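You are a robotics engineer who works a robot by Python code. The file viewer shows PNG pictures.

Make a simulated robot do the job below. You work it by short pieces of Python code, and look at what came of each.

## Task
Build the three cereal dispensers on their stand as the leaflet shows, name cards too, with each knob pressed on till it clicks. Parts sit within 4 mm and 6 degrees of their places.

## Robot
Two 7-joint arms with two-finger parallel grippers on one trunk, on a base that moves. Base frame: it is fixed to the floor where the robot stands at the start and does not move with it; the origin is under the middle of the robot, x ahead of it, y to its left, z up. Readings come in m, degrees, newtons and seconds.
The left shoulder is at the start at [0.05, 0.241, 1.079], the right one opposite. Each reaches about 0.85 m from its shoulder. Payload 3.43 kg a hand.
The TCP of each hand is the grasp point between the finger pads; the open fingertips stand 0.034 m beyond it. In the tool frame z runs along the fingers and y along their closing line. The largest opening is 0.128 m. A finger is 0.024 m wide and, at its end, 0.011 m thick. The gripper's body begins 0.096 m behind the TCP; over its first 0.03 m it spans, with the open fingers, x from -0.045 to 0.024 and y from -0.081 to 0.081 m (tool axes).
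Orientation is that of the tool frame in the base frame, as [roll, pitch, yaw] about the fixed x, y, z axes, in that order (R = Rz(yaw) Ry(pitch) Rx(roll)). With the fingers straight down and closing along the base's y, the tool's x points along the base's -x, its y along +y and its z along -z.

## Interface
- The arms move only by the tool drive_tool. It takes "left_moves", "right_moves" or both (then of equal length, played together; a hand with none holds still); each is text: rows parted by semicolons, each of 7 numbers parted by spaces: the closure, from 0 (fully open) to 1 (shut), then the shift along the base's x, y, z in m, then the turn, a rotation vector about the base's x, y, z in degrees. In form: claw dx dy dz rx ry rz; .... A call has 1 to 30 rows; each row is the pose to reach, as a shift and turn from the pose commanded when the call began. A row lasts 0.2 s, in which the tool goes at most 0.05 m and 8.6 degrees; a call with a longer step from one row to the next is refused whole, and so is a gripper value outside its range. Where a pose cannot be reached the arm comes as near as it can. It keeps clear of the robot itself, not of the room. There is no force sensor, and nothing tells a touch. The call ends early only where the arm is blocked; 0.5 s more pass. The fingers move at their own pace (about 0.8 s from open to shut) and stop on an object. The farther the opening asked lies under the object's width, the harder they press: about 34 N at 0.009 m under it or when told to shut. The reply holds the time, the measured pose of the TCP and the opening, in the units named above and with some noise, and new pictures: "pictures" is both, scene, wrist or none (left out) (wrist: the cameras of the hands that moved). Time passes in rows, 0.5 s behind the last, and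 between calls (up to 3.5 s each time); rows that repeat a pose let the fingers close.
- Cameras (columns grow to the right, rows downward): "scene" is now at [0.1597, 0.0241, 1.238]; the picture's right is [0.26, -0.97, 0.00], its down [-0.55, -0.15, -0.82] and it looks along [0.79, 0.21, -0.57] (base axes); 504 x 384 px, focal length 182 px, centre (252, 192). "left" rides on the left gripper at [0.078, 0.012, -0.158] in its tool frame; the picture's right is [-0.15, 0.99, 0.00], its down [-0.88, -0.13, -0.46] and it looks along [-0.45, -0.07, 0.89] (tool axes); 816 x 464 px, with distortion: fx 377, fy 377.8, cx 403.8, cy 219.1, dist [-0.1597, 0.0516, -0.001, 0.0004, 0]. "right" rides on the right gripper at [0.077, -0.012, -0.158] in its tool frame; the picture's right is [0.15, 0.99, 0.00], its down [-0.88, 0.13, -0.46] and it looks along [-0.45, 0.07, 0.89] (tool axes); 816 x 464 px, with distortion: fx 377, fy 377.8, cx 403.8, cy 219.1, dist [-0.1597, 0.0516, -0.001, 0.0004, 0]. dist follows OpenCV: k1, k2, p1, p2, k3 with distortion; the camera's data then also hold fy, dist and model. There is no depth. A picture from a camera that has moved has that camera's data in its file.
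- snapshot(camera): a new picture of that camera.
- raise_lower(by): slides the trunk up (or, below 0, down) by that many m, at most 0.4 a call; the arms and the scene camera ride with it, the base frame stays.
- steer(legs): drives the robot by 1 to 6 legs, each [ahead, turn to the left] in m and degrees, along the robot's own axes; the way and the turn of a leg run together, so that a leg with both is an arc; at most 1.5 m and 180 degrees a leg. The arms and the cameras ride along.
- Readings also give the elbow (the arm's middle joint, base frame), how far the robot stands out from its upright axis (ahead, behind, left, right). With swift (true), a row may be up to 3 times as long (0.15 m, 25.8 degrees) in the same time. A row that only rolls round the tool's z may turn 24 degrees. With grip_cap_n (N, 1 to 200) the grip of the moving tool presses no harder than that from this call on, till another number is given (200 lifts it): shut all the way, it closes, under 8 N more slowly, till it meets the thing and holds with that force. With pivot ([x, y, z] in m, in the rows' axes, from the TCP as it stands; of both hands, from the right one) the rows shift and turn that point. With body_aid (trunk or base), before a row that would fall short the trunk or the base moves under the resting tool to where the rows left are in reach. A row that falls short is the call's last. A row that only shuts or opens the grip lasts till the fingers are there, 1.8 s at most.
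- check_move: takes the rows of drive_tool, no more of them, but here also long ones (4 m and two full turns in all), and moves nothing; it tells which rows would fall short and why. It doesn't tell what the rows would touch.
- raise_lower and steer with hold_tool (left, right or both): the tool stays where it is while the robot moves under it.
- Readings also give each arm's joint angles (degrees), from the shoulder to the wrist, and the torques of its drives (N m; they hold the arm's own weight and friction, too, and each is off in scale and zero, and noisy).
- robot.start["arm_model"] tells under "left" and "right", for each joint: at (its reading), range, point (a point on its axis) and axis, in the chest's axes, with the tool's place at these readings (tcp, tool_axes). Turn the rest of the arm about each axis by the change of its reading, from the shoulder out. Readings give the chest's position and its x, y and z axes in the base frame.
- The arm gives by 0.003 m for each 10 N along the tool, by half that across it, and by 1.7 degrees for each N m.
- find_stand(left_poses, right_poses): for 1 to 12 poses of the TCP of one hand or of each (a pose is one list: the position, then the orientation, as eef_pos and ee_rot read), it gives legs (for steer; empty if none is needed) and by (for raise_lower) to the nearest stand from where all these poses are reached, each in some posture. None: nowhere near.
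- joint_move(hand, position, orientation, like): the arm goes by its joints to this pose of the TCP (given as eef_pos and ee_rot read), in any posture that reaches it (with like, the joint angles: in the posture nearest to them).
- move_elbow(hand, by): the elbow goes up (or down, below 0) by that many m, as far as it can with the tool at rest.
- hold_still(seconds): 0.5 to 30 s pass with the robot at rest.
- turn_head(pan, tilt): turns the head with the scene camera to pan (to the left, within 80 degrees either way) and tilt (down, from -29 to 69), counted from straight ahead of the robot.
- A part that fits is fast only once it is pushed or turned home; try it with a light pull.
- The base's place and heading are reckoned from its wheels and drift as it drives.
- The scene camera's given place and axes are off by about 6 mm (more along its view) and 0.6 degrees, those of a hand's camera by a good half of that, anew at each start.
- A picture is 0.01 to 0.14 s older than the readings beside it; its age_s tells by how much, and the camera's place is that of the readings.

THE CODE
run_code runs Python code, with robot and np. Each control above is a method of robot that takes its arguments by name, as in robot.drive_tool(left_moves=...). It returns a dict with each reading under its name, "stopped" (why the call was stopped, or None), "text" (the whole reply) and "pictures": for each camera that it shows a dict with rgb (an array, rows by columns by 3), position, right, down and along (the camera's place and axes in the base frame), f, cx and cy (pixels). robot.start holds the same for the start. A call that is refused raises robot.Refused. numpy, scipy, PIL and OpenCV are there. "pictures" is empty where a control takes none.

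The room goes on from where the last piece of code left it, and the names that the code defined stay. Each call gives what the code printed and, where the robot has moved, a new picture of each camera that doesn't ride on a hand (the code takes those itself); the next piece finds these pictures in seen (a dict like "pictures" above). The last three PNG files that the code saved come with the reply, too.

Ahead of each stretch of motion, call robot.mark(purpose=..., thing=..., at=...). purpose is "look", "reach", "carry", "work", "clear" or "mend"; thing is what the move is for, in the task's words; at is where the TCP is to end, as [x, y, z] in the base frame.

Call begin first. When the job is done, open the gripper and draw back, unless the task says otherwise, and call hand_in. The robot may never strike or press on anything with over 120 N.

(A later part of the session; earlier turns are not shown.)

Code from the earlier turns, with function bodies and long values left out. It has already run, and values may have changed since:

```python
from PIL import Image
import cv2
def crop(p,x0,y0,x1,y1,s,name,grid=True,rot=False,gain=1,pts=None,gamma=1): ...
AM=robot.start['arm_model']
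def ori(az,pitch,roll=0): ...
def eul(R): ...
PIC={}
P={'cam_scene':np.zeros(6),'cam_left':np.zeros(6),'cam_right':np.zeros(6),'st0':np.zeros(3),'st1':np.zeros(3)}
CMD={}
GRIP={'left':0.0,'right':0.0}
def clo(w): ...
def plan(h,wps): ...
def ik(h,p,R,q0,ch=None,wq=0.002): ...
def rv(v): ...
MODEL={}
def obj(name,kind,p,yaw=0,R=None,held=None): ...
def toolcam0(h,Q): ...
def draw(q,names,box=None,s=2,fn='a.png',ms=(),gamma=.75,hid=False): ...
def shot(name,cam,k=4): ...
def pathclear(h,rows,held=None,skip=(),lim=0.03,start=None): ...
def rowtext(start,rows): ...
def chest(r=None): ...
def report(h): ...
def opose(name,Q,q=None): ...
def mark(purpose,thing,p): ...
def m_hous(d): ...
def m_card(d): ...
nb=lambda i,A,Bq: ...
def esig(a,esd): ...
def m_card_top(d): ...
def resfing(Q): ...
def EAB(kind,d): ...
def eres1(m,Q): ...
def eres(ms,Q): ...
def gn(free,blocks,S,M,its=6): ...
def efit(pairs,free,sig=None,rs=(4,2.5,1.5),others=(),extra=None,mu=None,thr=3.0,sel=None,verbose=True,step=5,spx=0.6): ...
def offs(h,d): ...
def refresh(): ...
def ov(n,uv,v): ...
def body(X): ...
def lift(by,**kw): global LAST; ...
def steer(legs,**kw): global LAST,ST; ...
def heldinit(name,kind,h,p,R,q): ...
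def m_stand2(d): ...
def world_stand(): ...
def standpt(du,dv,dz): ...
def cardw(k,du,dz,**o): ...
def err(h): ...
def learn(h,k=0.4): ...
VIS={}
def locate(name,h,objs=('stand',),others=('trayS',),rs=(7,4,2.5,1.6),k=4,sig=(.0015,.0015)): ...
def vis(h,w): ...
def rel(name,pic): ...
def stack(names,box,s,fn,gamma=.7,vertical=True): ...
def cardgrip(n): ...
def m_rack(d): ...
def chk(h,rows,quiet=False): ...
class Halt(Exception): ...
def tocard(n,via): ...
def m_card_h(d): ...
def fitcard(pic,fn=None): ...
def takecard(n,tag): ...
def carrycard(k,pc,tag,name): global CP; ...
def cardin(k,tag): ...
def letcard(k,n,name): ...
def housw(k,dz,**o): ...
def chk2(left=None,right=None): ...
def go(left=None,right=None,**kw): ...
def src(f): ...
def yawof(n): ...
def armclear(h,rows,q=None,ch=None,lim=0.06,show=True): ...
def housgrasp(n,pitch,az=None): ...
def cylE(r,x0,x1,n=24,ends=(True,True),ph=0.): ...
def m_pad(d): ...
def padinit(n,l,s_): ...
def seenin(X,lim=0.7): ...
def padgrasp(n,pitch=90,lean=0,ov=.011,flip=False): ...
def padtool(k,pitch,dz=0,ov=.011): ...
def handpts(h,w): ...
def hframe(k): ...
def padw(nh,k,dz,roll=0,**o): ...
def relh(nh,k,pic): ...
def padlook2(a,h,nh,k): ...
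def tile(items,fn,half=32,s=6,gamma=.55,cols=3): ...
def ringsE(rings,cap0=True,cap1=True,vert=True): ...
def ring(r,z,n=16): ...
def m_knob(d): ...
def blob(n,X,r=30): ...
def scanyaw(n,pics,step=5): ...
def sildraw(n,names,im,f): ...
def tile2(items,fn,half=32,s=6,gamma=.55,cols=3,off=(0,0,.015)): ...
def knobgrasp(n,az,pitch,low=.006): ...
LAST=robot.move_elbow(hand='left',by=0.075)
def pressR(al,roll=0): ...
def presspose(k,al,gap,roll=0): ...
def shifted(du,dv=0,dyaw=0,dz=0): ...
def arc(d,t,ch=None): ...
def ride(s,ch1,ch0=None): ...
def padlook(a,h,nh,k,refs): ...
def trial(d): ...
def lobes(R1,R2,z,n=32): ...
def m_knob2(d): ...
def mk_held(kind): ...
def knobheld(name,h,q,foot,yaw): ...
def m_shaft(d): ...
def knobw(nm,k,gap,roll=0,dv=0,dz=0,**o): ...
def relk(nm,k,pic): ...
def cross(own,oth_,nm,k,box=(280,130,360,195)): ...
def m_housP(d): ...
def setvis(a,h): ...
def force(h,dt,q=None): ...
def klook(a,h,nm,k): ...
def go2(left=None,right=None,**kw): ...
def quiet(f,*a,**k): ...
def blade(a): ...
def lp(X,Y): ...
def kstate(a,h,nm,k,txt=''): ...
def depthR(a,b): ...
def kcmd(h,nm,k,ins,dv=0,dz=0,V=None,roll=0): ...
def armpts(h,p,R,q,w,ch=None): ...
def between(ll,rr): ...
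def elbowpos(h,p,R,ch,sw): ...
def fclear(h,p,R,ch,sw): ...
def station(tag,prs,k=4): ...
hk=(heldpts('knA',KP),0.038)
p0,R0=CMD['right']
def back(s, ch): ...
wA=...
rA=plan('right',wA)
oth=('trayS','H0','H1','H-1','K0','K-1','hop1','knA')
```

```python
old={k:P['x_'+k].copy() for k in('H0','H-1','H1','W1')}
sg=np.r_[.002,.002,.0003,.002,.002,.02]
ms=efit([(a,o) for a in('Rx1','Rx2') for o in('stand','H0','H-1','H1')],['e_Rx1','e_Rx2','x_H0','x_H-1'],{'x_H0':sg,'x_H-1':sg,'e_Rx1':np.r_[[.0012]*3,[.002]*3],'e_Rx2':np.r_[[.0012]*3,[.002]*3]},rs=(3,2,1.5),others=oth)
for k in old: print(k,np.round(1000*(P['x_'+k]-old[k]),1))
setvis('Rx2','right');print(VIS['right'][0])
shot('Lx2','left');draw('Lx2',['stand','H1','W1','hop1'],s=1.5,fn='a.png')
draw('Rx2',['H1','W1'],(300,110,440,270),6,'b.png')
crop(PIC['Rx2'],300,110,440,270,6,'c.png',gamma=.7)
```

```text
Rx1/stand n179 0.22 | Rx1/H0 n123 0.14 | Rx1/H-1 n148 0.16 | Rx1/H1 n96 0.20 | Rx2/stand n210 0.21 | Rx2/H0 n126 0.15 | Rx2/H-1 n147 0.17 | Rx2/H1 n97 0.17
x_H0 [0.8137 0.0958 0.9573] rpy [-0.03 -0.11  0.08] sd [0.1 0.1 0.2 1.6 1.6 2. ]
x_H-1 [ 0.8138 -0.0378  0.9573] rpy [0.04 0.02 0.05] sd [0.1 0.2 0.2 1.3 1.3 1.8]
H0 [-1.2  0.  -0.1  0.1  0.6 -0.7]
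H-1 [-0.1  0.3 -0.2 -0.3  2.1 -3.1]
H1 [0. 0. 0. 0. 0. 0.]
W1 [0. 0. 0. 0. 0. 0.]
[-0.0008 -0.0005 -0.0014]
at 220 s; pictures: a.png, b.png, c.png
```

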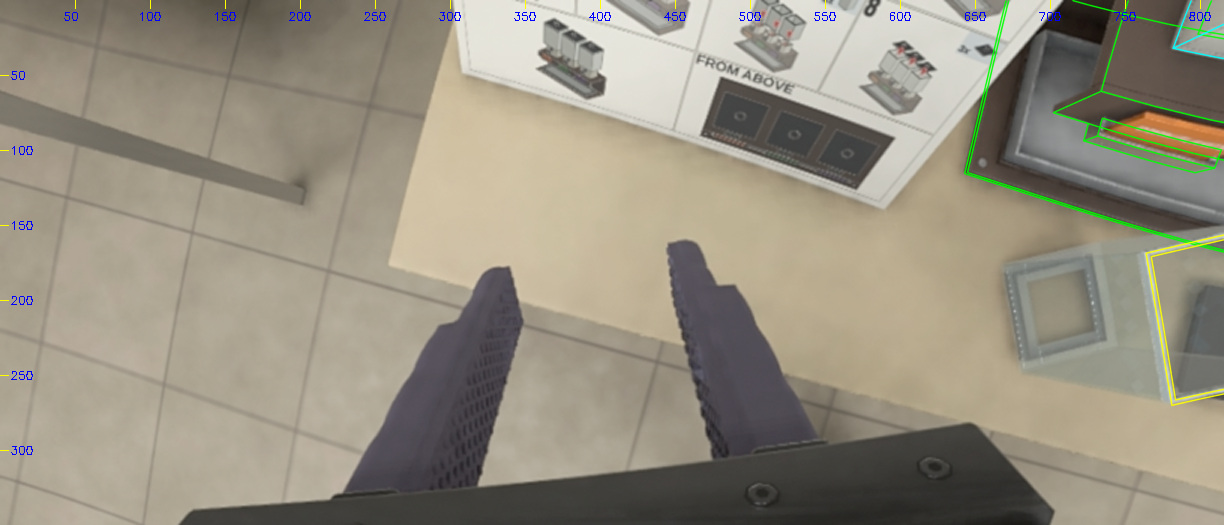

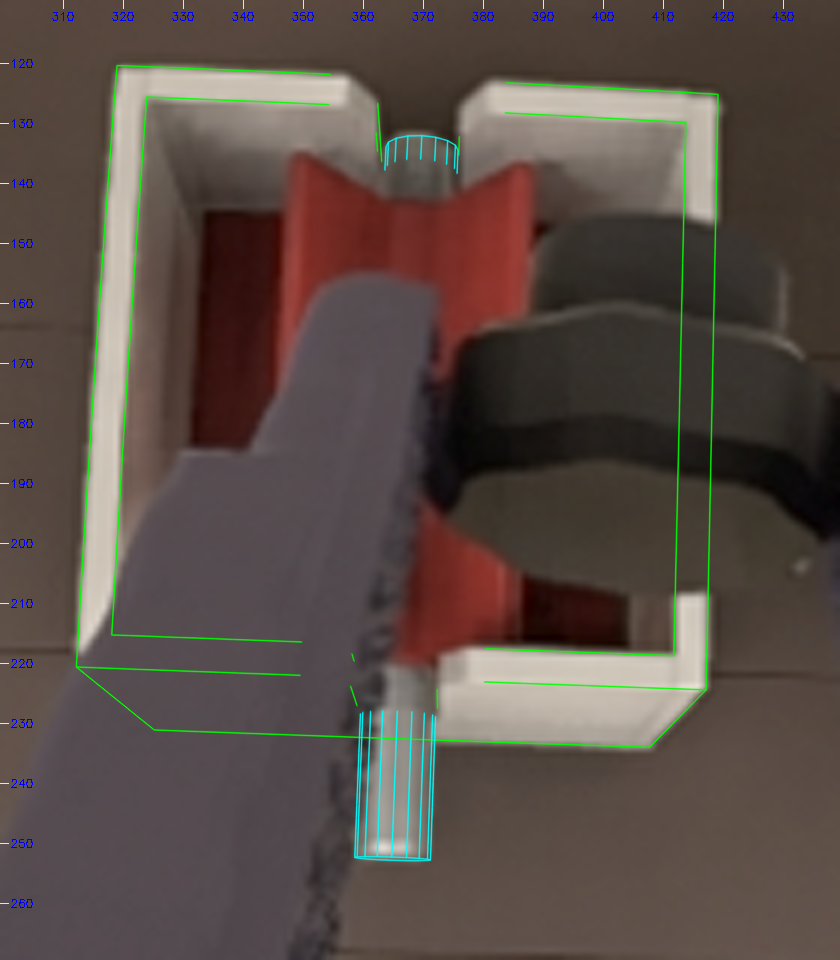

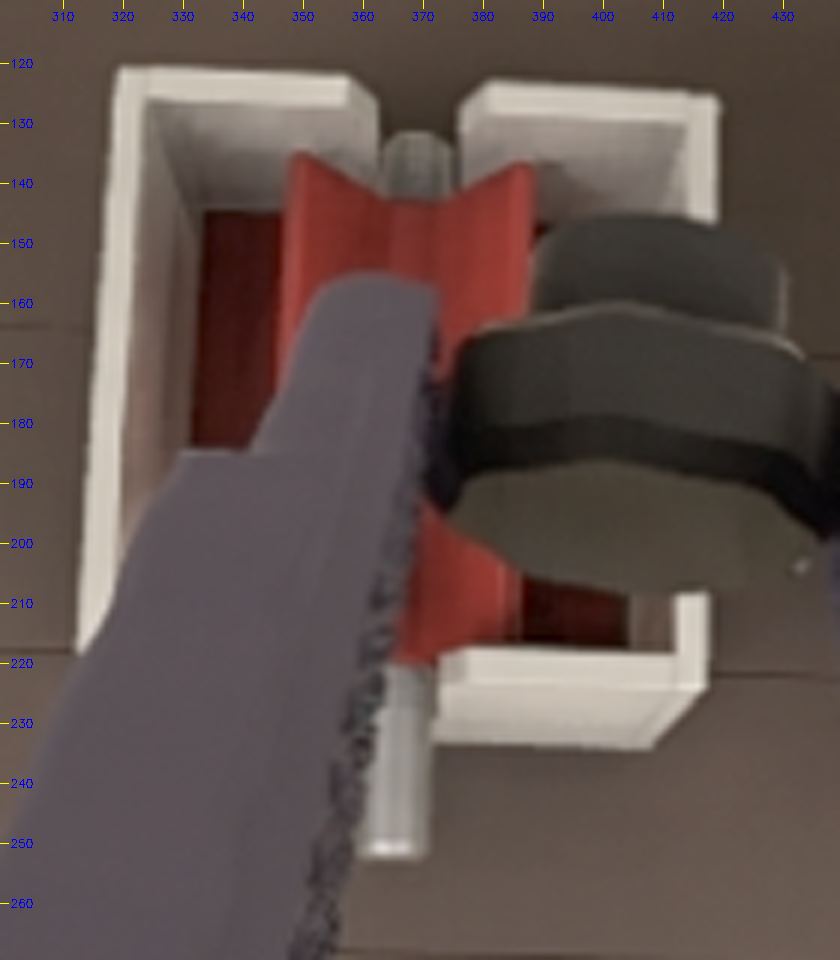

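```python
def campred(h,p,R,X):
    o,Rm=toolcam0(h,P);c=(np.atleast_2d(X)-(np.array(p)+R@o))@(R@Rm)
    xy=c[:,:2]/c[:,2:];r2=(xy**2).sum(1,keepdims=True);return np.round(xy*(1-.1597*r2+.0516*r2**2)*377+[403.8,219.1]),np.round(np.array(p)+R@o,3)
w=vis('right',knobw('knA',1,.010))
rr=plan('right',[((0.705,0.2305,1.01),w[1]),(w[0]+[-0.008,0,0.012],w[1],dict(v=.03)),(w[0],w[1],dict(v=.008))]);print(len(rr))
pathclear('right',rr,hk,lim=0.04);armclear('right',rr)
for pL,RL in (((0.56,0.43,1.02),ori(-48,42)),((0.57,0.44,1.03),ori(-50,38)),((0.55,0.42,1.0),ori(-50,40))):
    ll=plan('left',[(pL,RL,dict(g=0.1))]);print(len(ll),campred('left',pL,RL,[[0.757,0.2305,0.9204],[0.815,.2305,.957],[0.6168,0.1805,0.892]]))
    pathclear('left',ll,lim=0.08);armclear('left',ll);between(ll,rr);print(chk2(ll,rr))
```

```text
6
clear: held-cardO 19mm@5, held-stand 20mm@5, fing-cardO 26mm@5, held-H1 29mm@5, fing-stand 30mm@5, fing-H1 34mm@5
arm right ikerr 0.0 end q [  98.    1. -110.   91.   54.  -83.  -69.] elbow [ 0.576 -0.051  1.207] | 
10 (array([[370.,   5.],
       [320., -41.],
       [509.,  44.]]), array([0.503, 0.469, 1.187]))
clear: 
arm left ikerr 55.2 end q [ 144.   78. -147.  133.   83.  -35. -172.] elbow [0.159 0.644 1.223] | 
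between hands mm [221, 202, 182, 161, 142, 125, 107, 92, 79, 69]
left hand would fall short: row 7, 8, 9, 10 (row 7: joint 7 at its end (1 is at the shoulder); short by 0.018 m and 10.0 degrees; another posture of the arm reaches the last pose; with body_aid the robot looks for a place from which the rows are in reach)
False
10 (array([[379.,  30.],
       [331., -11.],
       [513.,  64.]]), array([0.507, 0.49 , 1.192]))
clear: 
arm left ikerr 65.9 end q [ 144.   79. -147.  132.   81.  -32. -172.] elbow [0.155 0.645 1.217] | 
between hands mm [222, 205, 184, 164, 146, 130, 113, 98, 84, 73]
left hand would fall short: row 6, 7, 8, 9, 10 (row 6: joint 7 at its end (1 is at the shoulder); short by 0.012 m and 7.0 degrees; another posture of the arm reaches the last pose; with body_aid the robot looks for a place from which the rows are in reach)
False
10 (array([[345.,   3.],
       [293., -41.],
       [490.,  39.]]), array([0.49 , 0.466, 1.165]))
clear: 
arm left ikerr 56.0 end q [ 139.   79. -147.  134.   77.  -31. -172.] elbow [0.157 0.646 1.211] | 
between hands mm [221, 202, 180, 157, 138, 120, 103, 89, 80, 75]
left hand would fall short: row 6, 7, 8, 9, 10 (row 6: joint 7 at its end (1 is at the shoulder); short by 0.011 m and 5.0 degrees; another posture of the arm reaches the last pose; with body_aid the robot looks for a place from which the rows are in reach)
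False
at 220 s; pictures: scene
```

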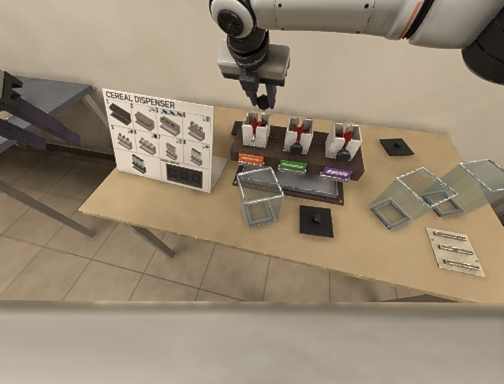

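```python
def hgrip(c,az,pitch=60,dep=0.008,back=0.005):
    R=ori(az,pitch);return np.array(c)+[-back*np.cos(np.radians(az)),-back*np.sin(np.radians(az)),-dep],R
for az in (28.4,-61.6):
    g=hgrip((0.6168,0.1805,0.892),az);pl=hgrip((0.8147,0.231,1.118),0)
    seq=[(g[0]+[-.02,.1,.12],g[1]),(g[0]+[0,0,.05],g[1]),g,(g[0]+[0,0,.15],g[1]),(pl[0]+[-.12,0,.03],pl[1]),(pl[0]+[0,0,.03],pl[1]),pl]
    ll=plan('left',seq);q=np.array(LAST['left_joint angles'])
    print(az,len(ll))
    for i,(p,R,g_) in enumerate(ll):
        q,e=ik('left',p,R,q)
        if i%3==0 or i==len(ll)-1: print('  ',i,np.round(p,3),np.round(q),round(e,1))
print(AM['left']['range'])
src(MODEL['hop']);print(P['d_hop'])
```

```text
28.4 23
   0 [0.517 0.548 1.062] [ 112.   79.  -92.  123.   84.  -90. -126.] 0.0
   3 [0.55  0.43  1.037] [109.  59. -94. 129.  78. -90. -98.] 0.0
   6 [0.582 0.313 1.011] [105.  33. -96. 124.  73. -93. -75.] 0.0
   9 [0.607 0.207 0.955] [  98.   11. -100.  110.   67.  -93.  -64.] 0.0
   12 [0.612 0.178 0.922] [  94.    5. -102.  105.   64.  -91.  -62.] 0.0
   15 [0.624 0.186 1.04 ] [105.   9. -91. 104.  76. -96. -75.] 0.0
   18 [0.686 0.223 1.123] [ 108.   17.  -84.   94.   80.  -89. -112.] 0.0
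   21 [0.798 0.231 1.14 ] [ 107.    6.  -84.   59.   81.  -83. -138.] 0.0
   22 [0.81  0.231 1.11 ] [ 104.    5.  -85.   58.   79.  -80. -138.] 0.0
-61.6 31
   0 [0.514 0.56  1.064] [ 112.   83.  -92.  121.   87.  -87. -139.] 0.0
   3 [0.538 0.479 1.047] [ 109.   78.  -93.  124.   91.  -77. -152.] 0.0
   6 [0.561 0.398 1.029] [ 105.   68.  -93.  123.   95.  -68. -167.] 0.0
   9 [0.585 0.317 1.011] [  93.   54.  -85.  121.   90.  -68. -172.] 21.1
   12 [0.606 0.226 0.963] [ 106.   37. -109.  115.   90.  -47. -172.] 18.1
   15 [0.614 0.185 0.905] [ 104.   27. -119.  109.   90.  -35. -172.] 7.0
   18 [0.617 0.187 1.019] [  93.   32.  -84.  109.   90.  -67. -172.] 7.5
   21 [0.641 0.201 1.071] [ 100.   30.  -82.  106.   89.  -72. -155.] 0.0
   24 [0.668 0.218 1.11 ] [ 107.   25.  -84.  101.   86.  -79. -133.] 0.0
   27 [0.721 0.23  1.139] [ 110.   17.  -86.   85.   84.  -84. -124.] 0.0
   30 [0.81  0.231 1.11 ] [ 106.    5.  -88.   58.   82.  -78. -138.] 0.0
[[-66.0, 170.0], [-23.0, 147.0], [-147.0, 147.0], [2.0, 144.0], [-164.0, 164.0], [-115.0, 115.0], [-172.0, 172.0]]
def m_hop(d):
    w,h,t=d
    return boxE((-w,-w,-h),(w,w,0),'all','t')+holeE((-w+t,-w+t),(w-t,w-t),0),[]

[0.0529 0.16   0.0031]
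at 220 s; pictures: none, as the robot has not moved
```

```python
for pL,RL in (((0.57,0.44,1.06),ori(8,55)),((0.58,0.44,1.07),ori(8,50)),((0.58,0.45,1.08),ori(5,52)),((0.57,0.44,1.08),ori(10,48))):
    ll=plan('left',[(pL,RL,dict(g=0.1))]);print(len(ll),campred('left',pL,RL,[[0.757,0.2305,0.9204],[0.815,.2305,.957],[0.6168,0.1805,0.892]]))
    pathclear('left',ll,lim=0.08);armclear('left',ll);between(ll,rr);print(chk2(ll,rr))
```

```text
4 (array([[634.,  42.],
       [646., -39.],
       [683., 193.]]), array([0.544, 0.42 , 1.238]))
clear: 
arm left ikerr 0.0 end q [ 109.   68.  -93.  131.   75.  -78. -120.] elbow [0.233 0.639 1.215] | 
between hands mm [194, 147, 103, 61, 62, 64]
True
4 (array([[628.,  76.],
       [635.,   2.],
       [682., 221.]]), array([0.539, 0.418, 1.245]))
clear: 
arm left ikerr 0.0 end q [ 109.   68.  -93.  132.   70.  -76. -118.] elbow [0.23  0.64  1.213] | 
between hands mm [193, 147, 103, 59, 60, 62]
True
4 (array([[623.,  64.],
       [628.,  -9.],
       [680., 203.]]), array([0.544, 0.43 , 1.256]))
clear: 
arm left ikerr 0.0 end q [ 110.   70.  -92.  129.   76.  -76. -126.] elbow [0.221 0.642 1.214] | 
between hands mm [196, 153, 112, 70, 72, 75]
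True
4 (array([[628.,  87.],
       [636.,  16.],
       [679., 228.]]), array([0.524, 0.415, 1.253]))
clear: 
arm left ikerr 0.0 end q [ 110.   69.  -92.  135.   69.  -78. -114.] elbow [0.224 0.641 1.214] | 
between hands mm [193, 147, 105, 61, 64, 67]
True
at 220 s; pictures: scene
```

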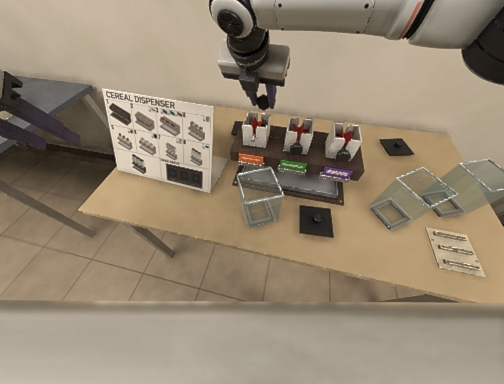

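```python
pL,RL=(0.585,0.46,1.06),ori(8,52)
ll=plan('left',[(pL,RL,dict(g=clo(0.126),n=6))]);between(ll,rr)
mark('carry','knob',w[0])
go(left=ll,right=rr)
locate('Rk3','right',('stand','H0','H1'),oth)
print(relk('knA',1,'Rk3'))
shot('Lk3','left')
draw('Rk3',['knA','stand','H1','W1'],s=1.5,fn='b.png');draw('Lk3',['knA','stand','H1','W1','hop1'],s=1.5,fn='a.png')
```

```text
between hands mm [210, 178, 153, 130, 102, 74]
left at [0.5834 0.4582 1.0586] err mm [-1.6 -1.8 -1.4] deg [0.1  0.39 0.05] w 0.1264 
   q [108.8, 69.6, -94.4, 128.8, 72.2, -74.7, -122.7] tq [9.14, -2.15, 5.66, 0.0, -0.65, 0.34, -0.16] elbow [0.2241 0.6358 1.2092] chest z 1.1686 stopped: None
right at [0.7087 0.231  0.9407] err mm [-1.   0.  -0.7] deg [-0.11 -0.02  0.21] w 0.0382 
   q [98.8, 1.5, -110.1, 91.6, 54.8, -82.6, -69.2] tq [11.29, 0.56, 4.96, -1.09, -0.73, -0.2, 0.23] elbow [ 0.578  -0.0538  1.2108] chest z 1.1686 stopped: None
Rk3/stand n273 0.21 | Rk3/H0 n192 0.18 | Rk3/H1 n167 0.19
vis offset mm [ 1.7 -1.1  0.4] [0.04 0.07 0.08]
(array([-8.6, -0.5,  1.1]), 'axis left/up deg', array([ 0.25, -0.  ]))
at 221 s; pictures: scene, b.png, a.png
```

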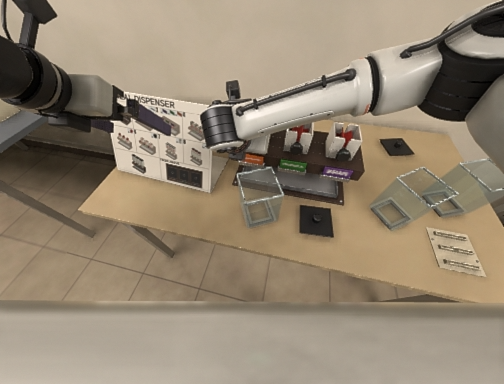

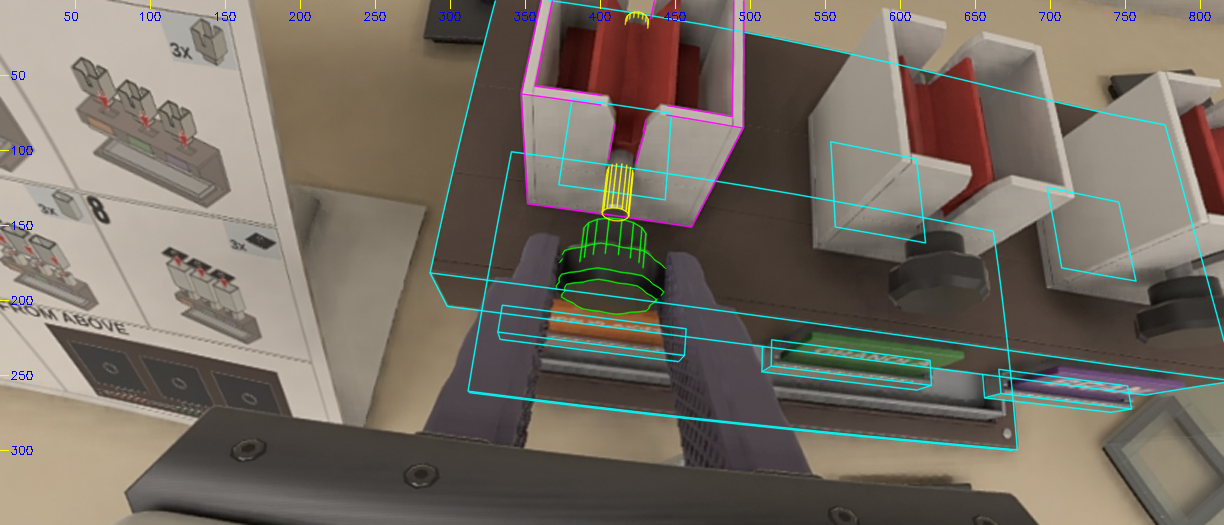

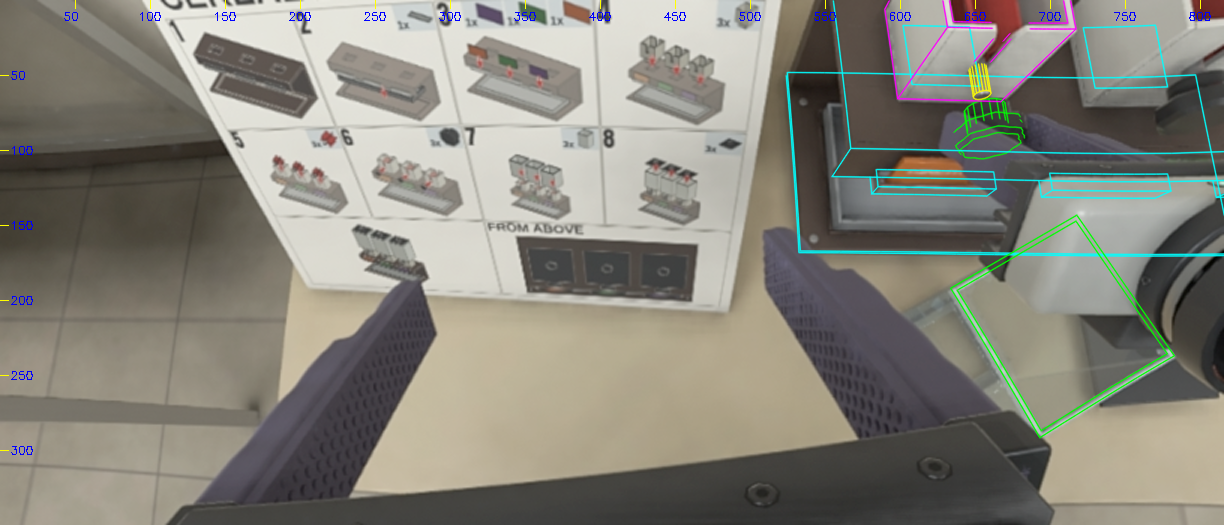

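```python
P['e_Lk3']=np.zeros(6)
ms=efit([('Lk3',o) for o in('stand','H1','H0','W1')],['e_Lk3'],{'e_Lk3':np.r_[[.002]*3,[.003]*3]},rs=(6,4,2.5,1.5),others=oth,step=4);setvis('Lk3','left');print(VIS['left'][0])
p,R=opose('knA',P,PIC['Rk3']);obj('kW','knA',p,R=R)
draw('Lk3',['kW','W1','H1'],(620,20,700,110),9,'a.png',gamma=.55);crop(PIC['Lk3'],620,20,700,110,9,'b.png',gamma=.55)
draw('Rk3',['knA','W1','H1'],(360,90,470,215),7,'c.png',gamma=.55)
x0=P['x_kW'].copy()
ms=efit([('Lk3','kW')],['x_kW'],{'x_kW':np.r_[.002,.002,.002,.002,.002,.002]},rs=(2.5,1.5),others=(),step=2);print(np.round(1000*(P['x_kW']-x0),1))
P['x_kW']=x0
```

```text
Lk3/stand n124 0.28 | Lk3/H1 n76 0.18 | Lk3/H0 n29 0.18 | Lk3/W1 n6 0.10
[ 0.0006 -0.0006  0.0008]
Lk3/kW n29 0.30
x_kW [0.7483 0.2302 0.9218] rpy [ 33.57 -89.88 146.61] sd [0.9 1.  1.4 2.  2.  2. ]
[-0.1 -0.1  0.3  0.  -0.   0.1]
at 221 s; pictures: a.png, b.png, c.png
```

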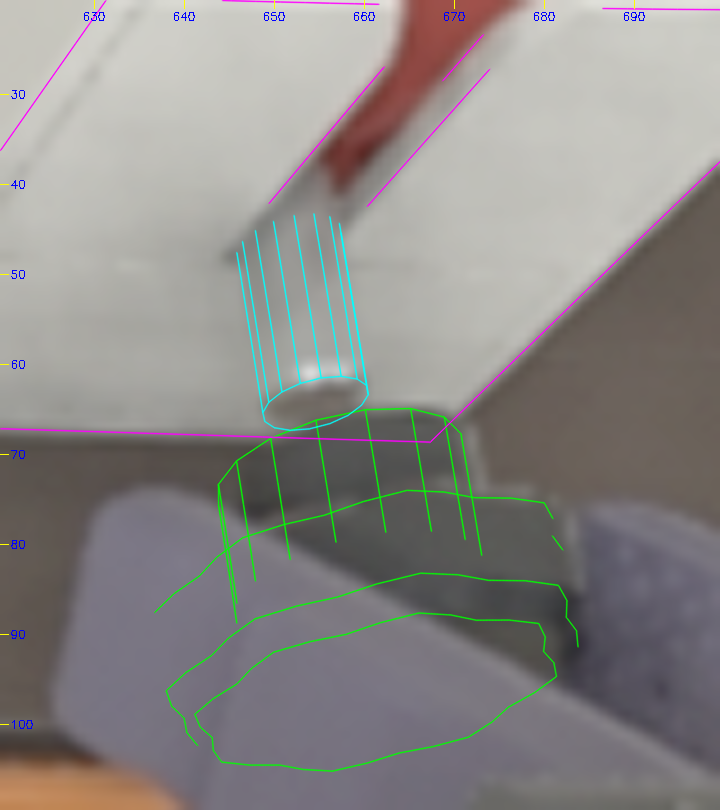

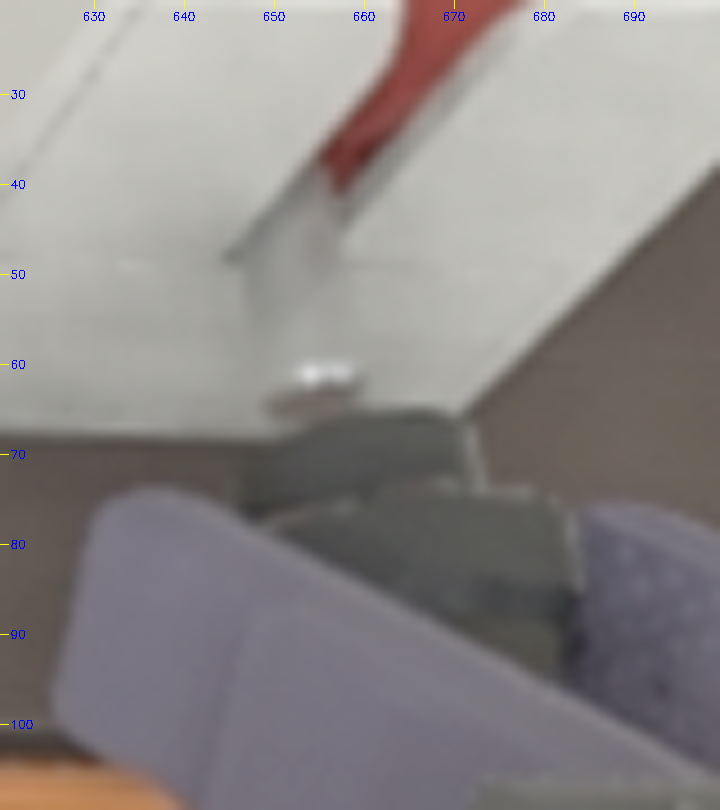

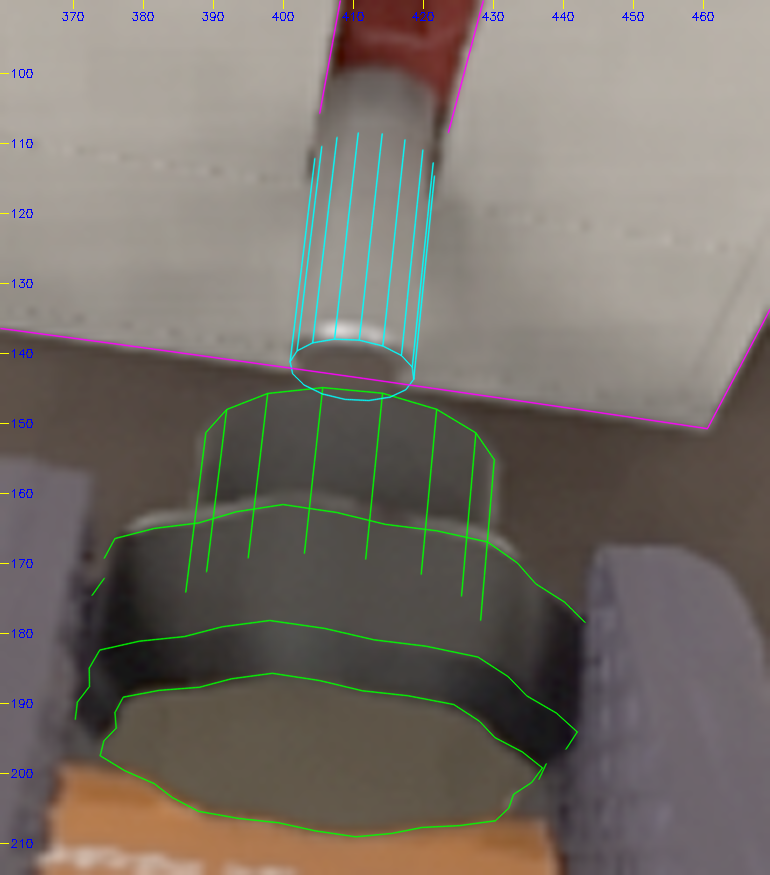

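```python
h,nm,k='right','knA',1
learn(h,0.6);V0,VR=VIS[h];tqk=np.array(LAST[h+'_joint torques'])
mark('carry','knob',knobw(nm,k,0.002)[0])
go2(right=[kcmd(h,nm,k,-0.005,dz=-0.0001),kcmd(h,nm,k,-0.002,dz=-0.0001)])
kstate('Rk4',h,nm,k)
print(VIS[h][0])
```

```text
right at [0.7174 0.2303 0.9403] err mm [ 2.1 -1.3  0.9] deg [-0.07  0.05  0.43] w 0.0382 
   q [98.5, 1.5, -110.1, 90.1, 54.7, -81.7, -70.3] tq [11.31, 0.61, 5.32, -0.69, -0.8, -0.12, 0.22] elbow [ 0.5805 -0.0565  1.2047] chest z 1.1686 stopped: None
 knob [-1.2 -0.1  0.5] in housing -0.8 lag [ 2.1 -1.3  0.9] F [-0.5  0.3  0.5] housing [-0.4  0.1  0.3] tilt 0.01 w 0.0382 None
[ 0.0004 -0.0001  0.0002]
at 222 s; pictures: scene
```

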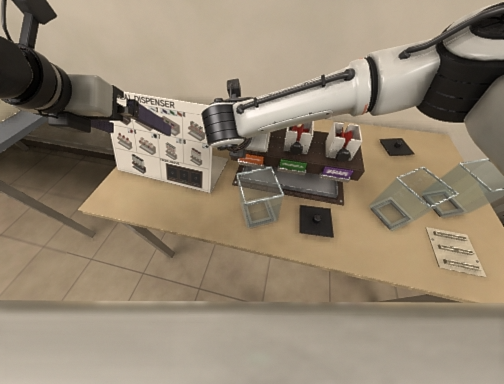

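```python
V0=V0+np.array([0.0006,-0.0001,0.0005])
mark('work','knob',knobw(nm,k,-0.013)[0])
go2(right=[kcmd(h,nm,k,0.001),kcmd(h,nm,k,0.004),kcmd(h,nm,k,0.007)])
kstate('Rk5',h,nm,k)
draw('Rk5',['knA','W1','Hx'],(340,40,500,215),5,'c.png',gamma=.55)
```

```text
right at [0.7239 0.2326 0.9394] err mm [0.2 0.8 0.3] deg [-0.02  0.1   0.34] w 0.0382 
   q [98.2, 1.5, -110.2, 88.7, 54.7, -80.9, -71.4] tq [12.2, 0.9, 5.44, -1.08, -0.9, -0.14, 0.13] elbow [ 0.5783 -0.055   1.2054] chest z 1.1686 stopped: None
 knob [ 5.9  1.1 -0.1] in housing 6.1 lag [0.2 0.8 0.3] F [-0.   0.2  1.4] housing [-0.2  0.2  0.3] tilt -0.11 w 0.0382 None
at 223 s; pictures: scene, c.png
```

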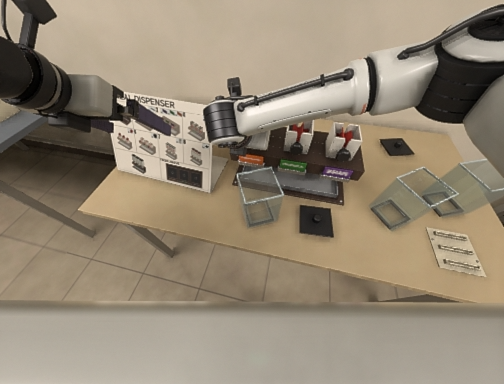

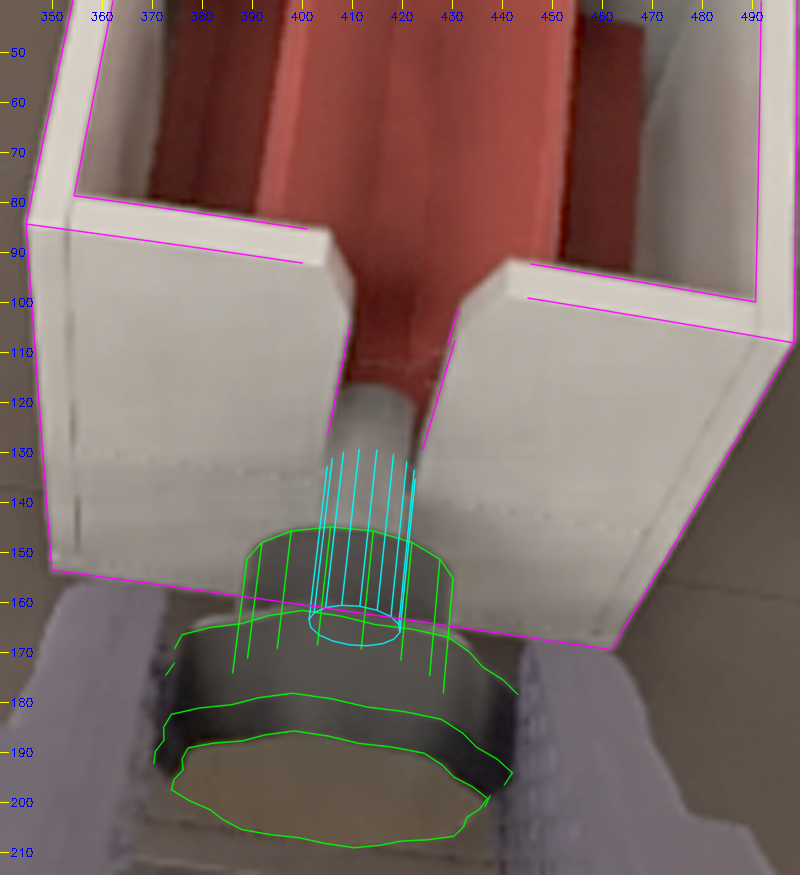

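```python
go2(right=[kcmd(h,nm,k,0.0115,-0.0006,-0.0006),kcmd(h,nm,k,0.0155,-0.0006,-0.0014),kcmd(h,nm,k,0.0188,-0.0006,-0.0021)])
kstate('Rk6',h,nm,k)
draw('Rk6',['knA','W1','Hx'],(340,40,500,215),5,'c.png',gamma=.55)
```

```text
right at [0.7328 0.2308 0.9381] err mm [-2.7 -0.3  1.1] deg [-0.07  0.    0.33] w 0.0382 
   q [97.9, 1.8, -110.3, 87.2, 54.4, -79.8, -72.6] tq [11.87, 1.36, 4.36, -2.16, -1.15, -0.15, 0.15] elbow [ 0.5766 -0.0558  1.2025] chest z 1.1682 stopped: None
 knob [14.6 -0.1 -1.2] in housing 14.9 lag [-2.7 -0.3  1.1] F [ 3.4  0.7 -0.9] housing [-0.3  0.2  0.2] tilt 0.19 w 0.0382 None
at 224 s; pictures: scene, c.png
```

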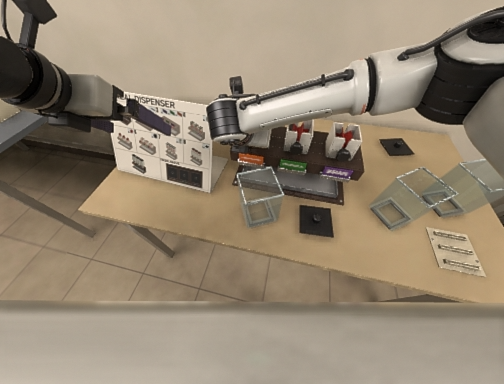

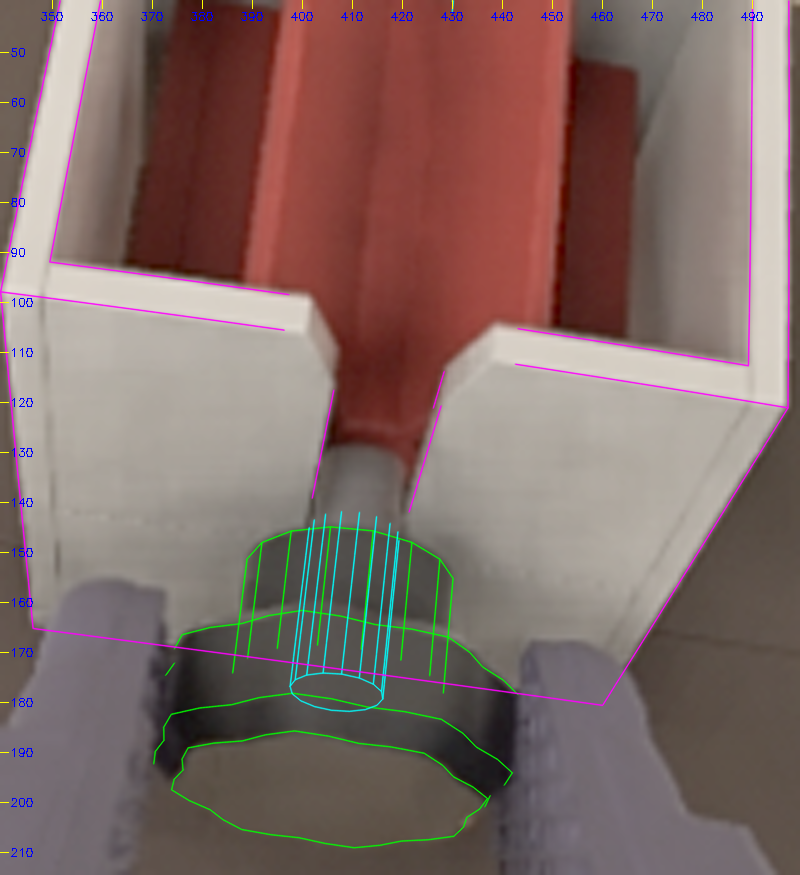

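```python
print(P['x_H1'],P['x_K0'],P['x_K-1'])
go2(right=[kcmd(h,nm,k,0.0212,-0.0006,-0.0024)])
kstate('Rk7',h,nm,k)
stack(['Rk5','Rk6','Rk7'],(370,70,460,170),5,'c.png',gamma=.6,vertical=False)
```

```text
[ 0.8146  0.2307  0.9575  0.0003 -0.0019 -0.0013] [ 0.7672  0.0959  0.9214 -2.2174  0.0035 -2.2246] [ 0.768  -0.0375  0.9209 -2.2162  0.0025 -2.2195]
right at [0.7338 0.2318 0.9391] err mm [-4.1  0.7  2.4] deg [-0.11  0.29  0.24] w 0.0382 
   q [97.9, 1.8, -110.2, 86.8, 54.8, -79.7, -73.1] tq [12.07, 1.85, 4.52, -4.55, -2.14, 0.03, 0.12] elbow [ 0.5766 -0.0558  1.2025] chest z 1.167 stopped: None
 knob [14.7 -0.  -0.8] in housing 14.8 lag [-4.1  0.7  2.4] F [ 9.9  3.2 -2.4] housing [-0.1  0.2  0.4] tilt 0.44 w 0.0382 None
at 225 s; pictures: scene, t.png, c.png
```

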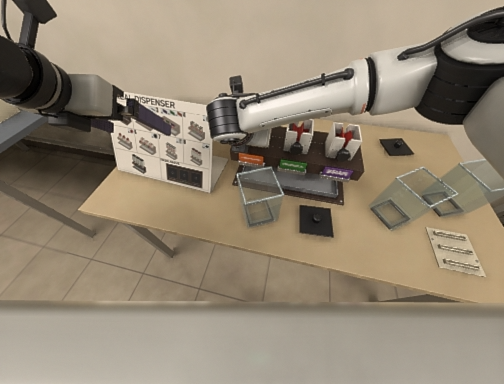

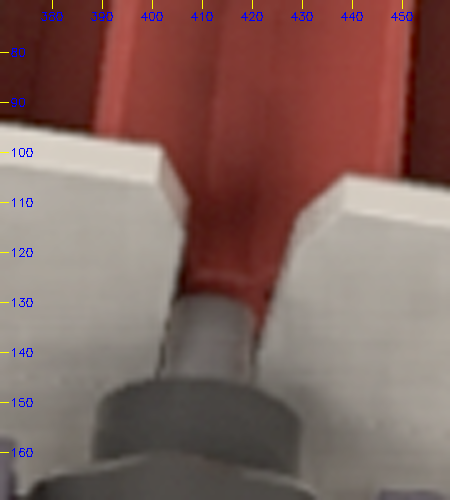

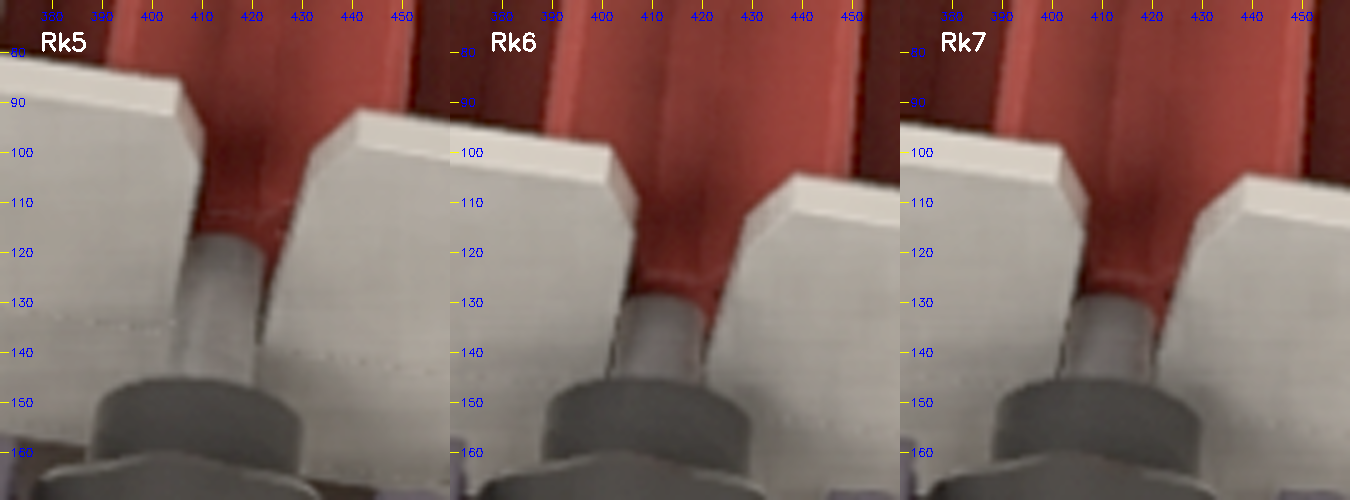

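```python
go2(right=[kcmd(h,nm,k,0.015,-0.0006,-0.0010),kcmd(h,nm,k,0.011,-0.0005,-0.0003),kcmd(h,nm,k,0.0085,-0.0004,-0.0001)])
kstate('Rk8',h,nm,k)
stack(['Rk5','Rk7','Rk8'],(370,70,460,170),5,'c.png',gamma=.6,vertical=False)
```

```text
right at [0.727  0.2298 0.9392] err mm [ 1.8 -1.5  0.2] deg [-0.02 -0.2   0.29] w 0.0382 
   q [98.1, 1.9, -110.2, 88.8, 54.1, -80.8, -71.4] tq [11.43, -0.4, 5.62, -0.46, -0.17, -0.19, 0.16] elbow [ 0.5798 -0.0562  1.2044] chest z 1.1689 stopped: None
 knob [ 9.  -1.  -0.3] in housing 10.7 lag [ 1.8 -1.5  0.2] F [-3.6 -0.7  1.4] housing [-1.7 -0.2  0.5] tilt -0.47 w 0.0382 None
at 226 s; pictures: scene, t.png, c.png
```

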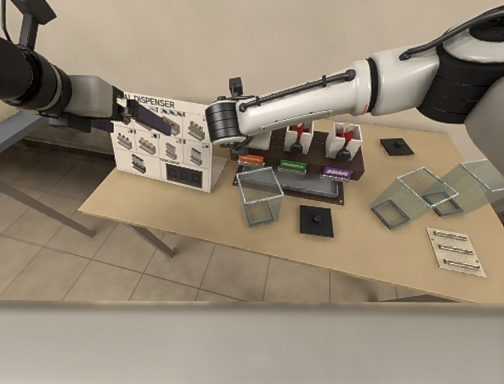

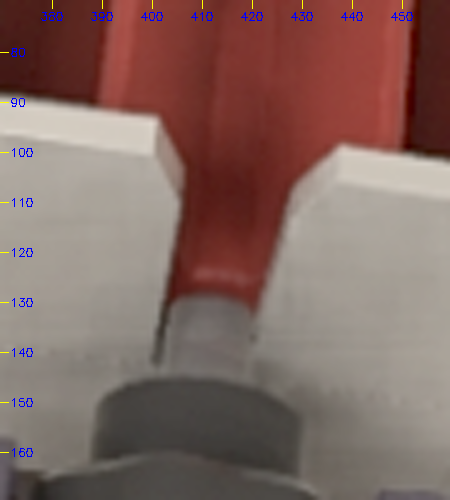

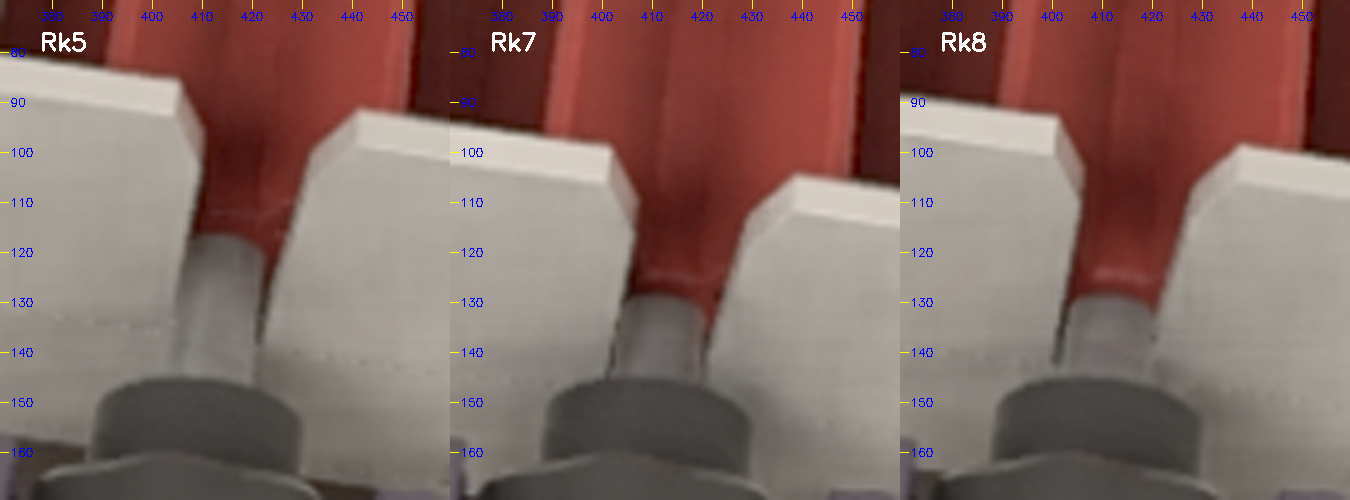

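```python
for n in('hop1','hop2','hop3'):
    x=P['x_'+n];print(n,x[:3],eul(rv(x[3:])));print(seenin(np.r_[x[:2],0.73],0.55))
```

```text
hop1 [0.6168 0.1805 0.892 ] [-0.     -0.     28.3992]
[('S2', 218, 219, 0.54), ('S6', 218, 218, 0.54), ('S8', 218, 219, 0.54), ('R14', 100, 233, 0.44), ('L14', 408, 235, 0.53), ('L15', 469, 274, 0.42), ('L15b', 469, 274, 0.42), ('R20', 432, 273, 0.38), ('R21', 435, 285, 0.37), ('R22', 405, 233, 0.43), ('R29', 179, 219, 0.44), ('R30', 173, 226, 0.43), ('L31', 362, 266, 0.52), ('L32', 356, 283, 0.48), ('R48', 177, 256, 0.52)]
hop2 [ 0.7136 -0.2653  0.892 ] [ 0.     -0.     35.9602]
[('R11', 652, 290, 0.31), ('R12', 678, 307, 0.29), ('R13', 677, 311, 0.29), ('R14', 562, 194, 0.4), ('R25', 724, 197, 0.52), ('R26', 739, 210, 0.51), ('R27', 176, 54, 0.3), ('R28a', 135, 54, 0.27), ('R28b', 135, 54, 0.27), ('R29', 615, 185, 0.43), ('R30', 626, 196, 0.42), ('L32', 716, 166, 0.55), ('L37', 622, 248, 0.47), ('R42', 282, 179, 0.44), ('R43', 538, 206, 0.36), ('R44', 560, 235, 0.31), ('R45', 560, 235, 0.31), ('R48', 535, 206, 0.51), ('R49', 225, 41, 0.32), ('R51', 193, 47, 0.27), ('R52', 193, 47, 0.27)]
hop3 [ 0.7995 -0.4549  0.8923] [-0.     -0.     23.4946]
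[('R9', 560, 221, 0.47), ('R14', 714, 144, 0.54), ('R19', 462, 141, 0.51), ('R56', 210, 105, 0.31), ('R56b', 208, 100, 0.31), ('R57', 162, 166, 0.26), ('R58', 165, 163, 0.26)]
at 226 s; pictures: none, as the robot has not moved
```

```python
def tiles(items,s,fn,gamma=.8,cols=2,names=None,ms=()):
    ims=[]
    for a,(u,v),r in items:
        H,W=PIC[a]['rgb'].shape[:2];x0=int(np.clip(u-r,0,W-2*r));y0=int(np.clip(v-r,0,H-2*r))
        draw(a,names.get(a,[]) if isinstance(names,dict) else (names or []),(x0,y0,x0+2*r,y0+2*r),s,fn,gamma=gamma,ms=ms);im=np.array(Image.open(fn));cv2.putText(im,a,(50,50),0,.8,(255,255,255),2);ims.append(im)
    while len(ims)%cols: ims.append(ims[0]*0)
    Image.fromarray(np.vstack([np.hstack(ims[i:i+cols]) for i in range(0,len(ims),cols)])).save(fn)
tiles([('R57',(162,166),90),('R44',(560,235),90),('R21',(435,265),90),('R12',(678,290),90)],3,'a.png',gamma=1.2)
draw('R57',[],s=1.5,fn='b.png');draw('R44',[],s=1.5,fn='c.png')
```

```text
at 226 s; pictures: a.png, b.png, c.png
```

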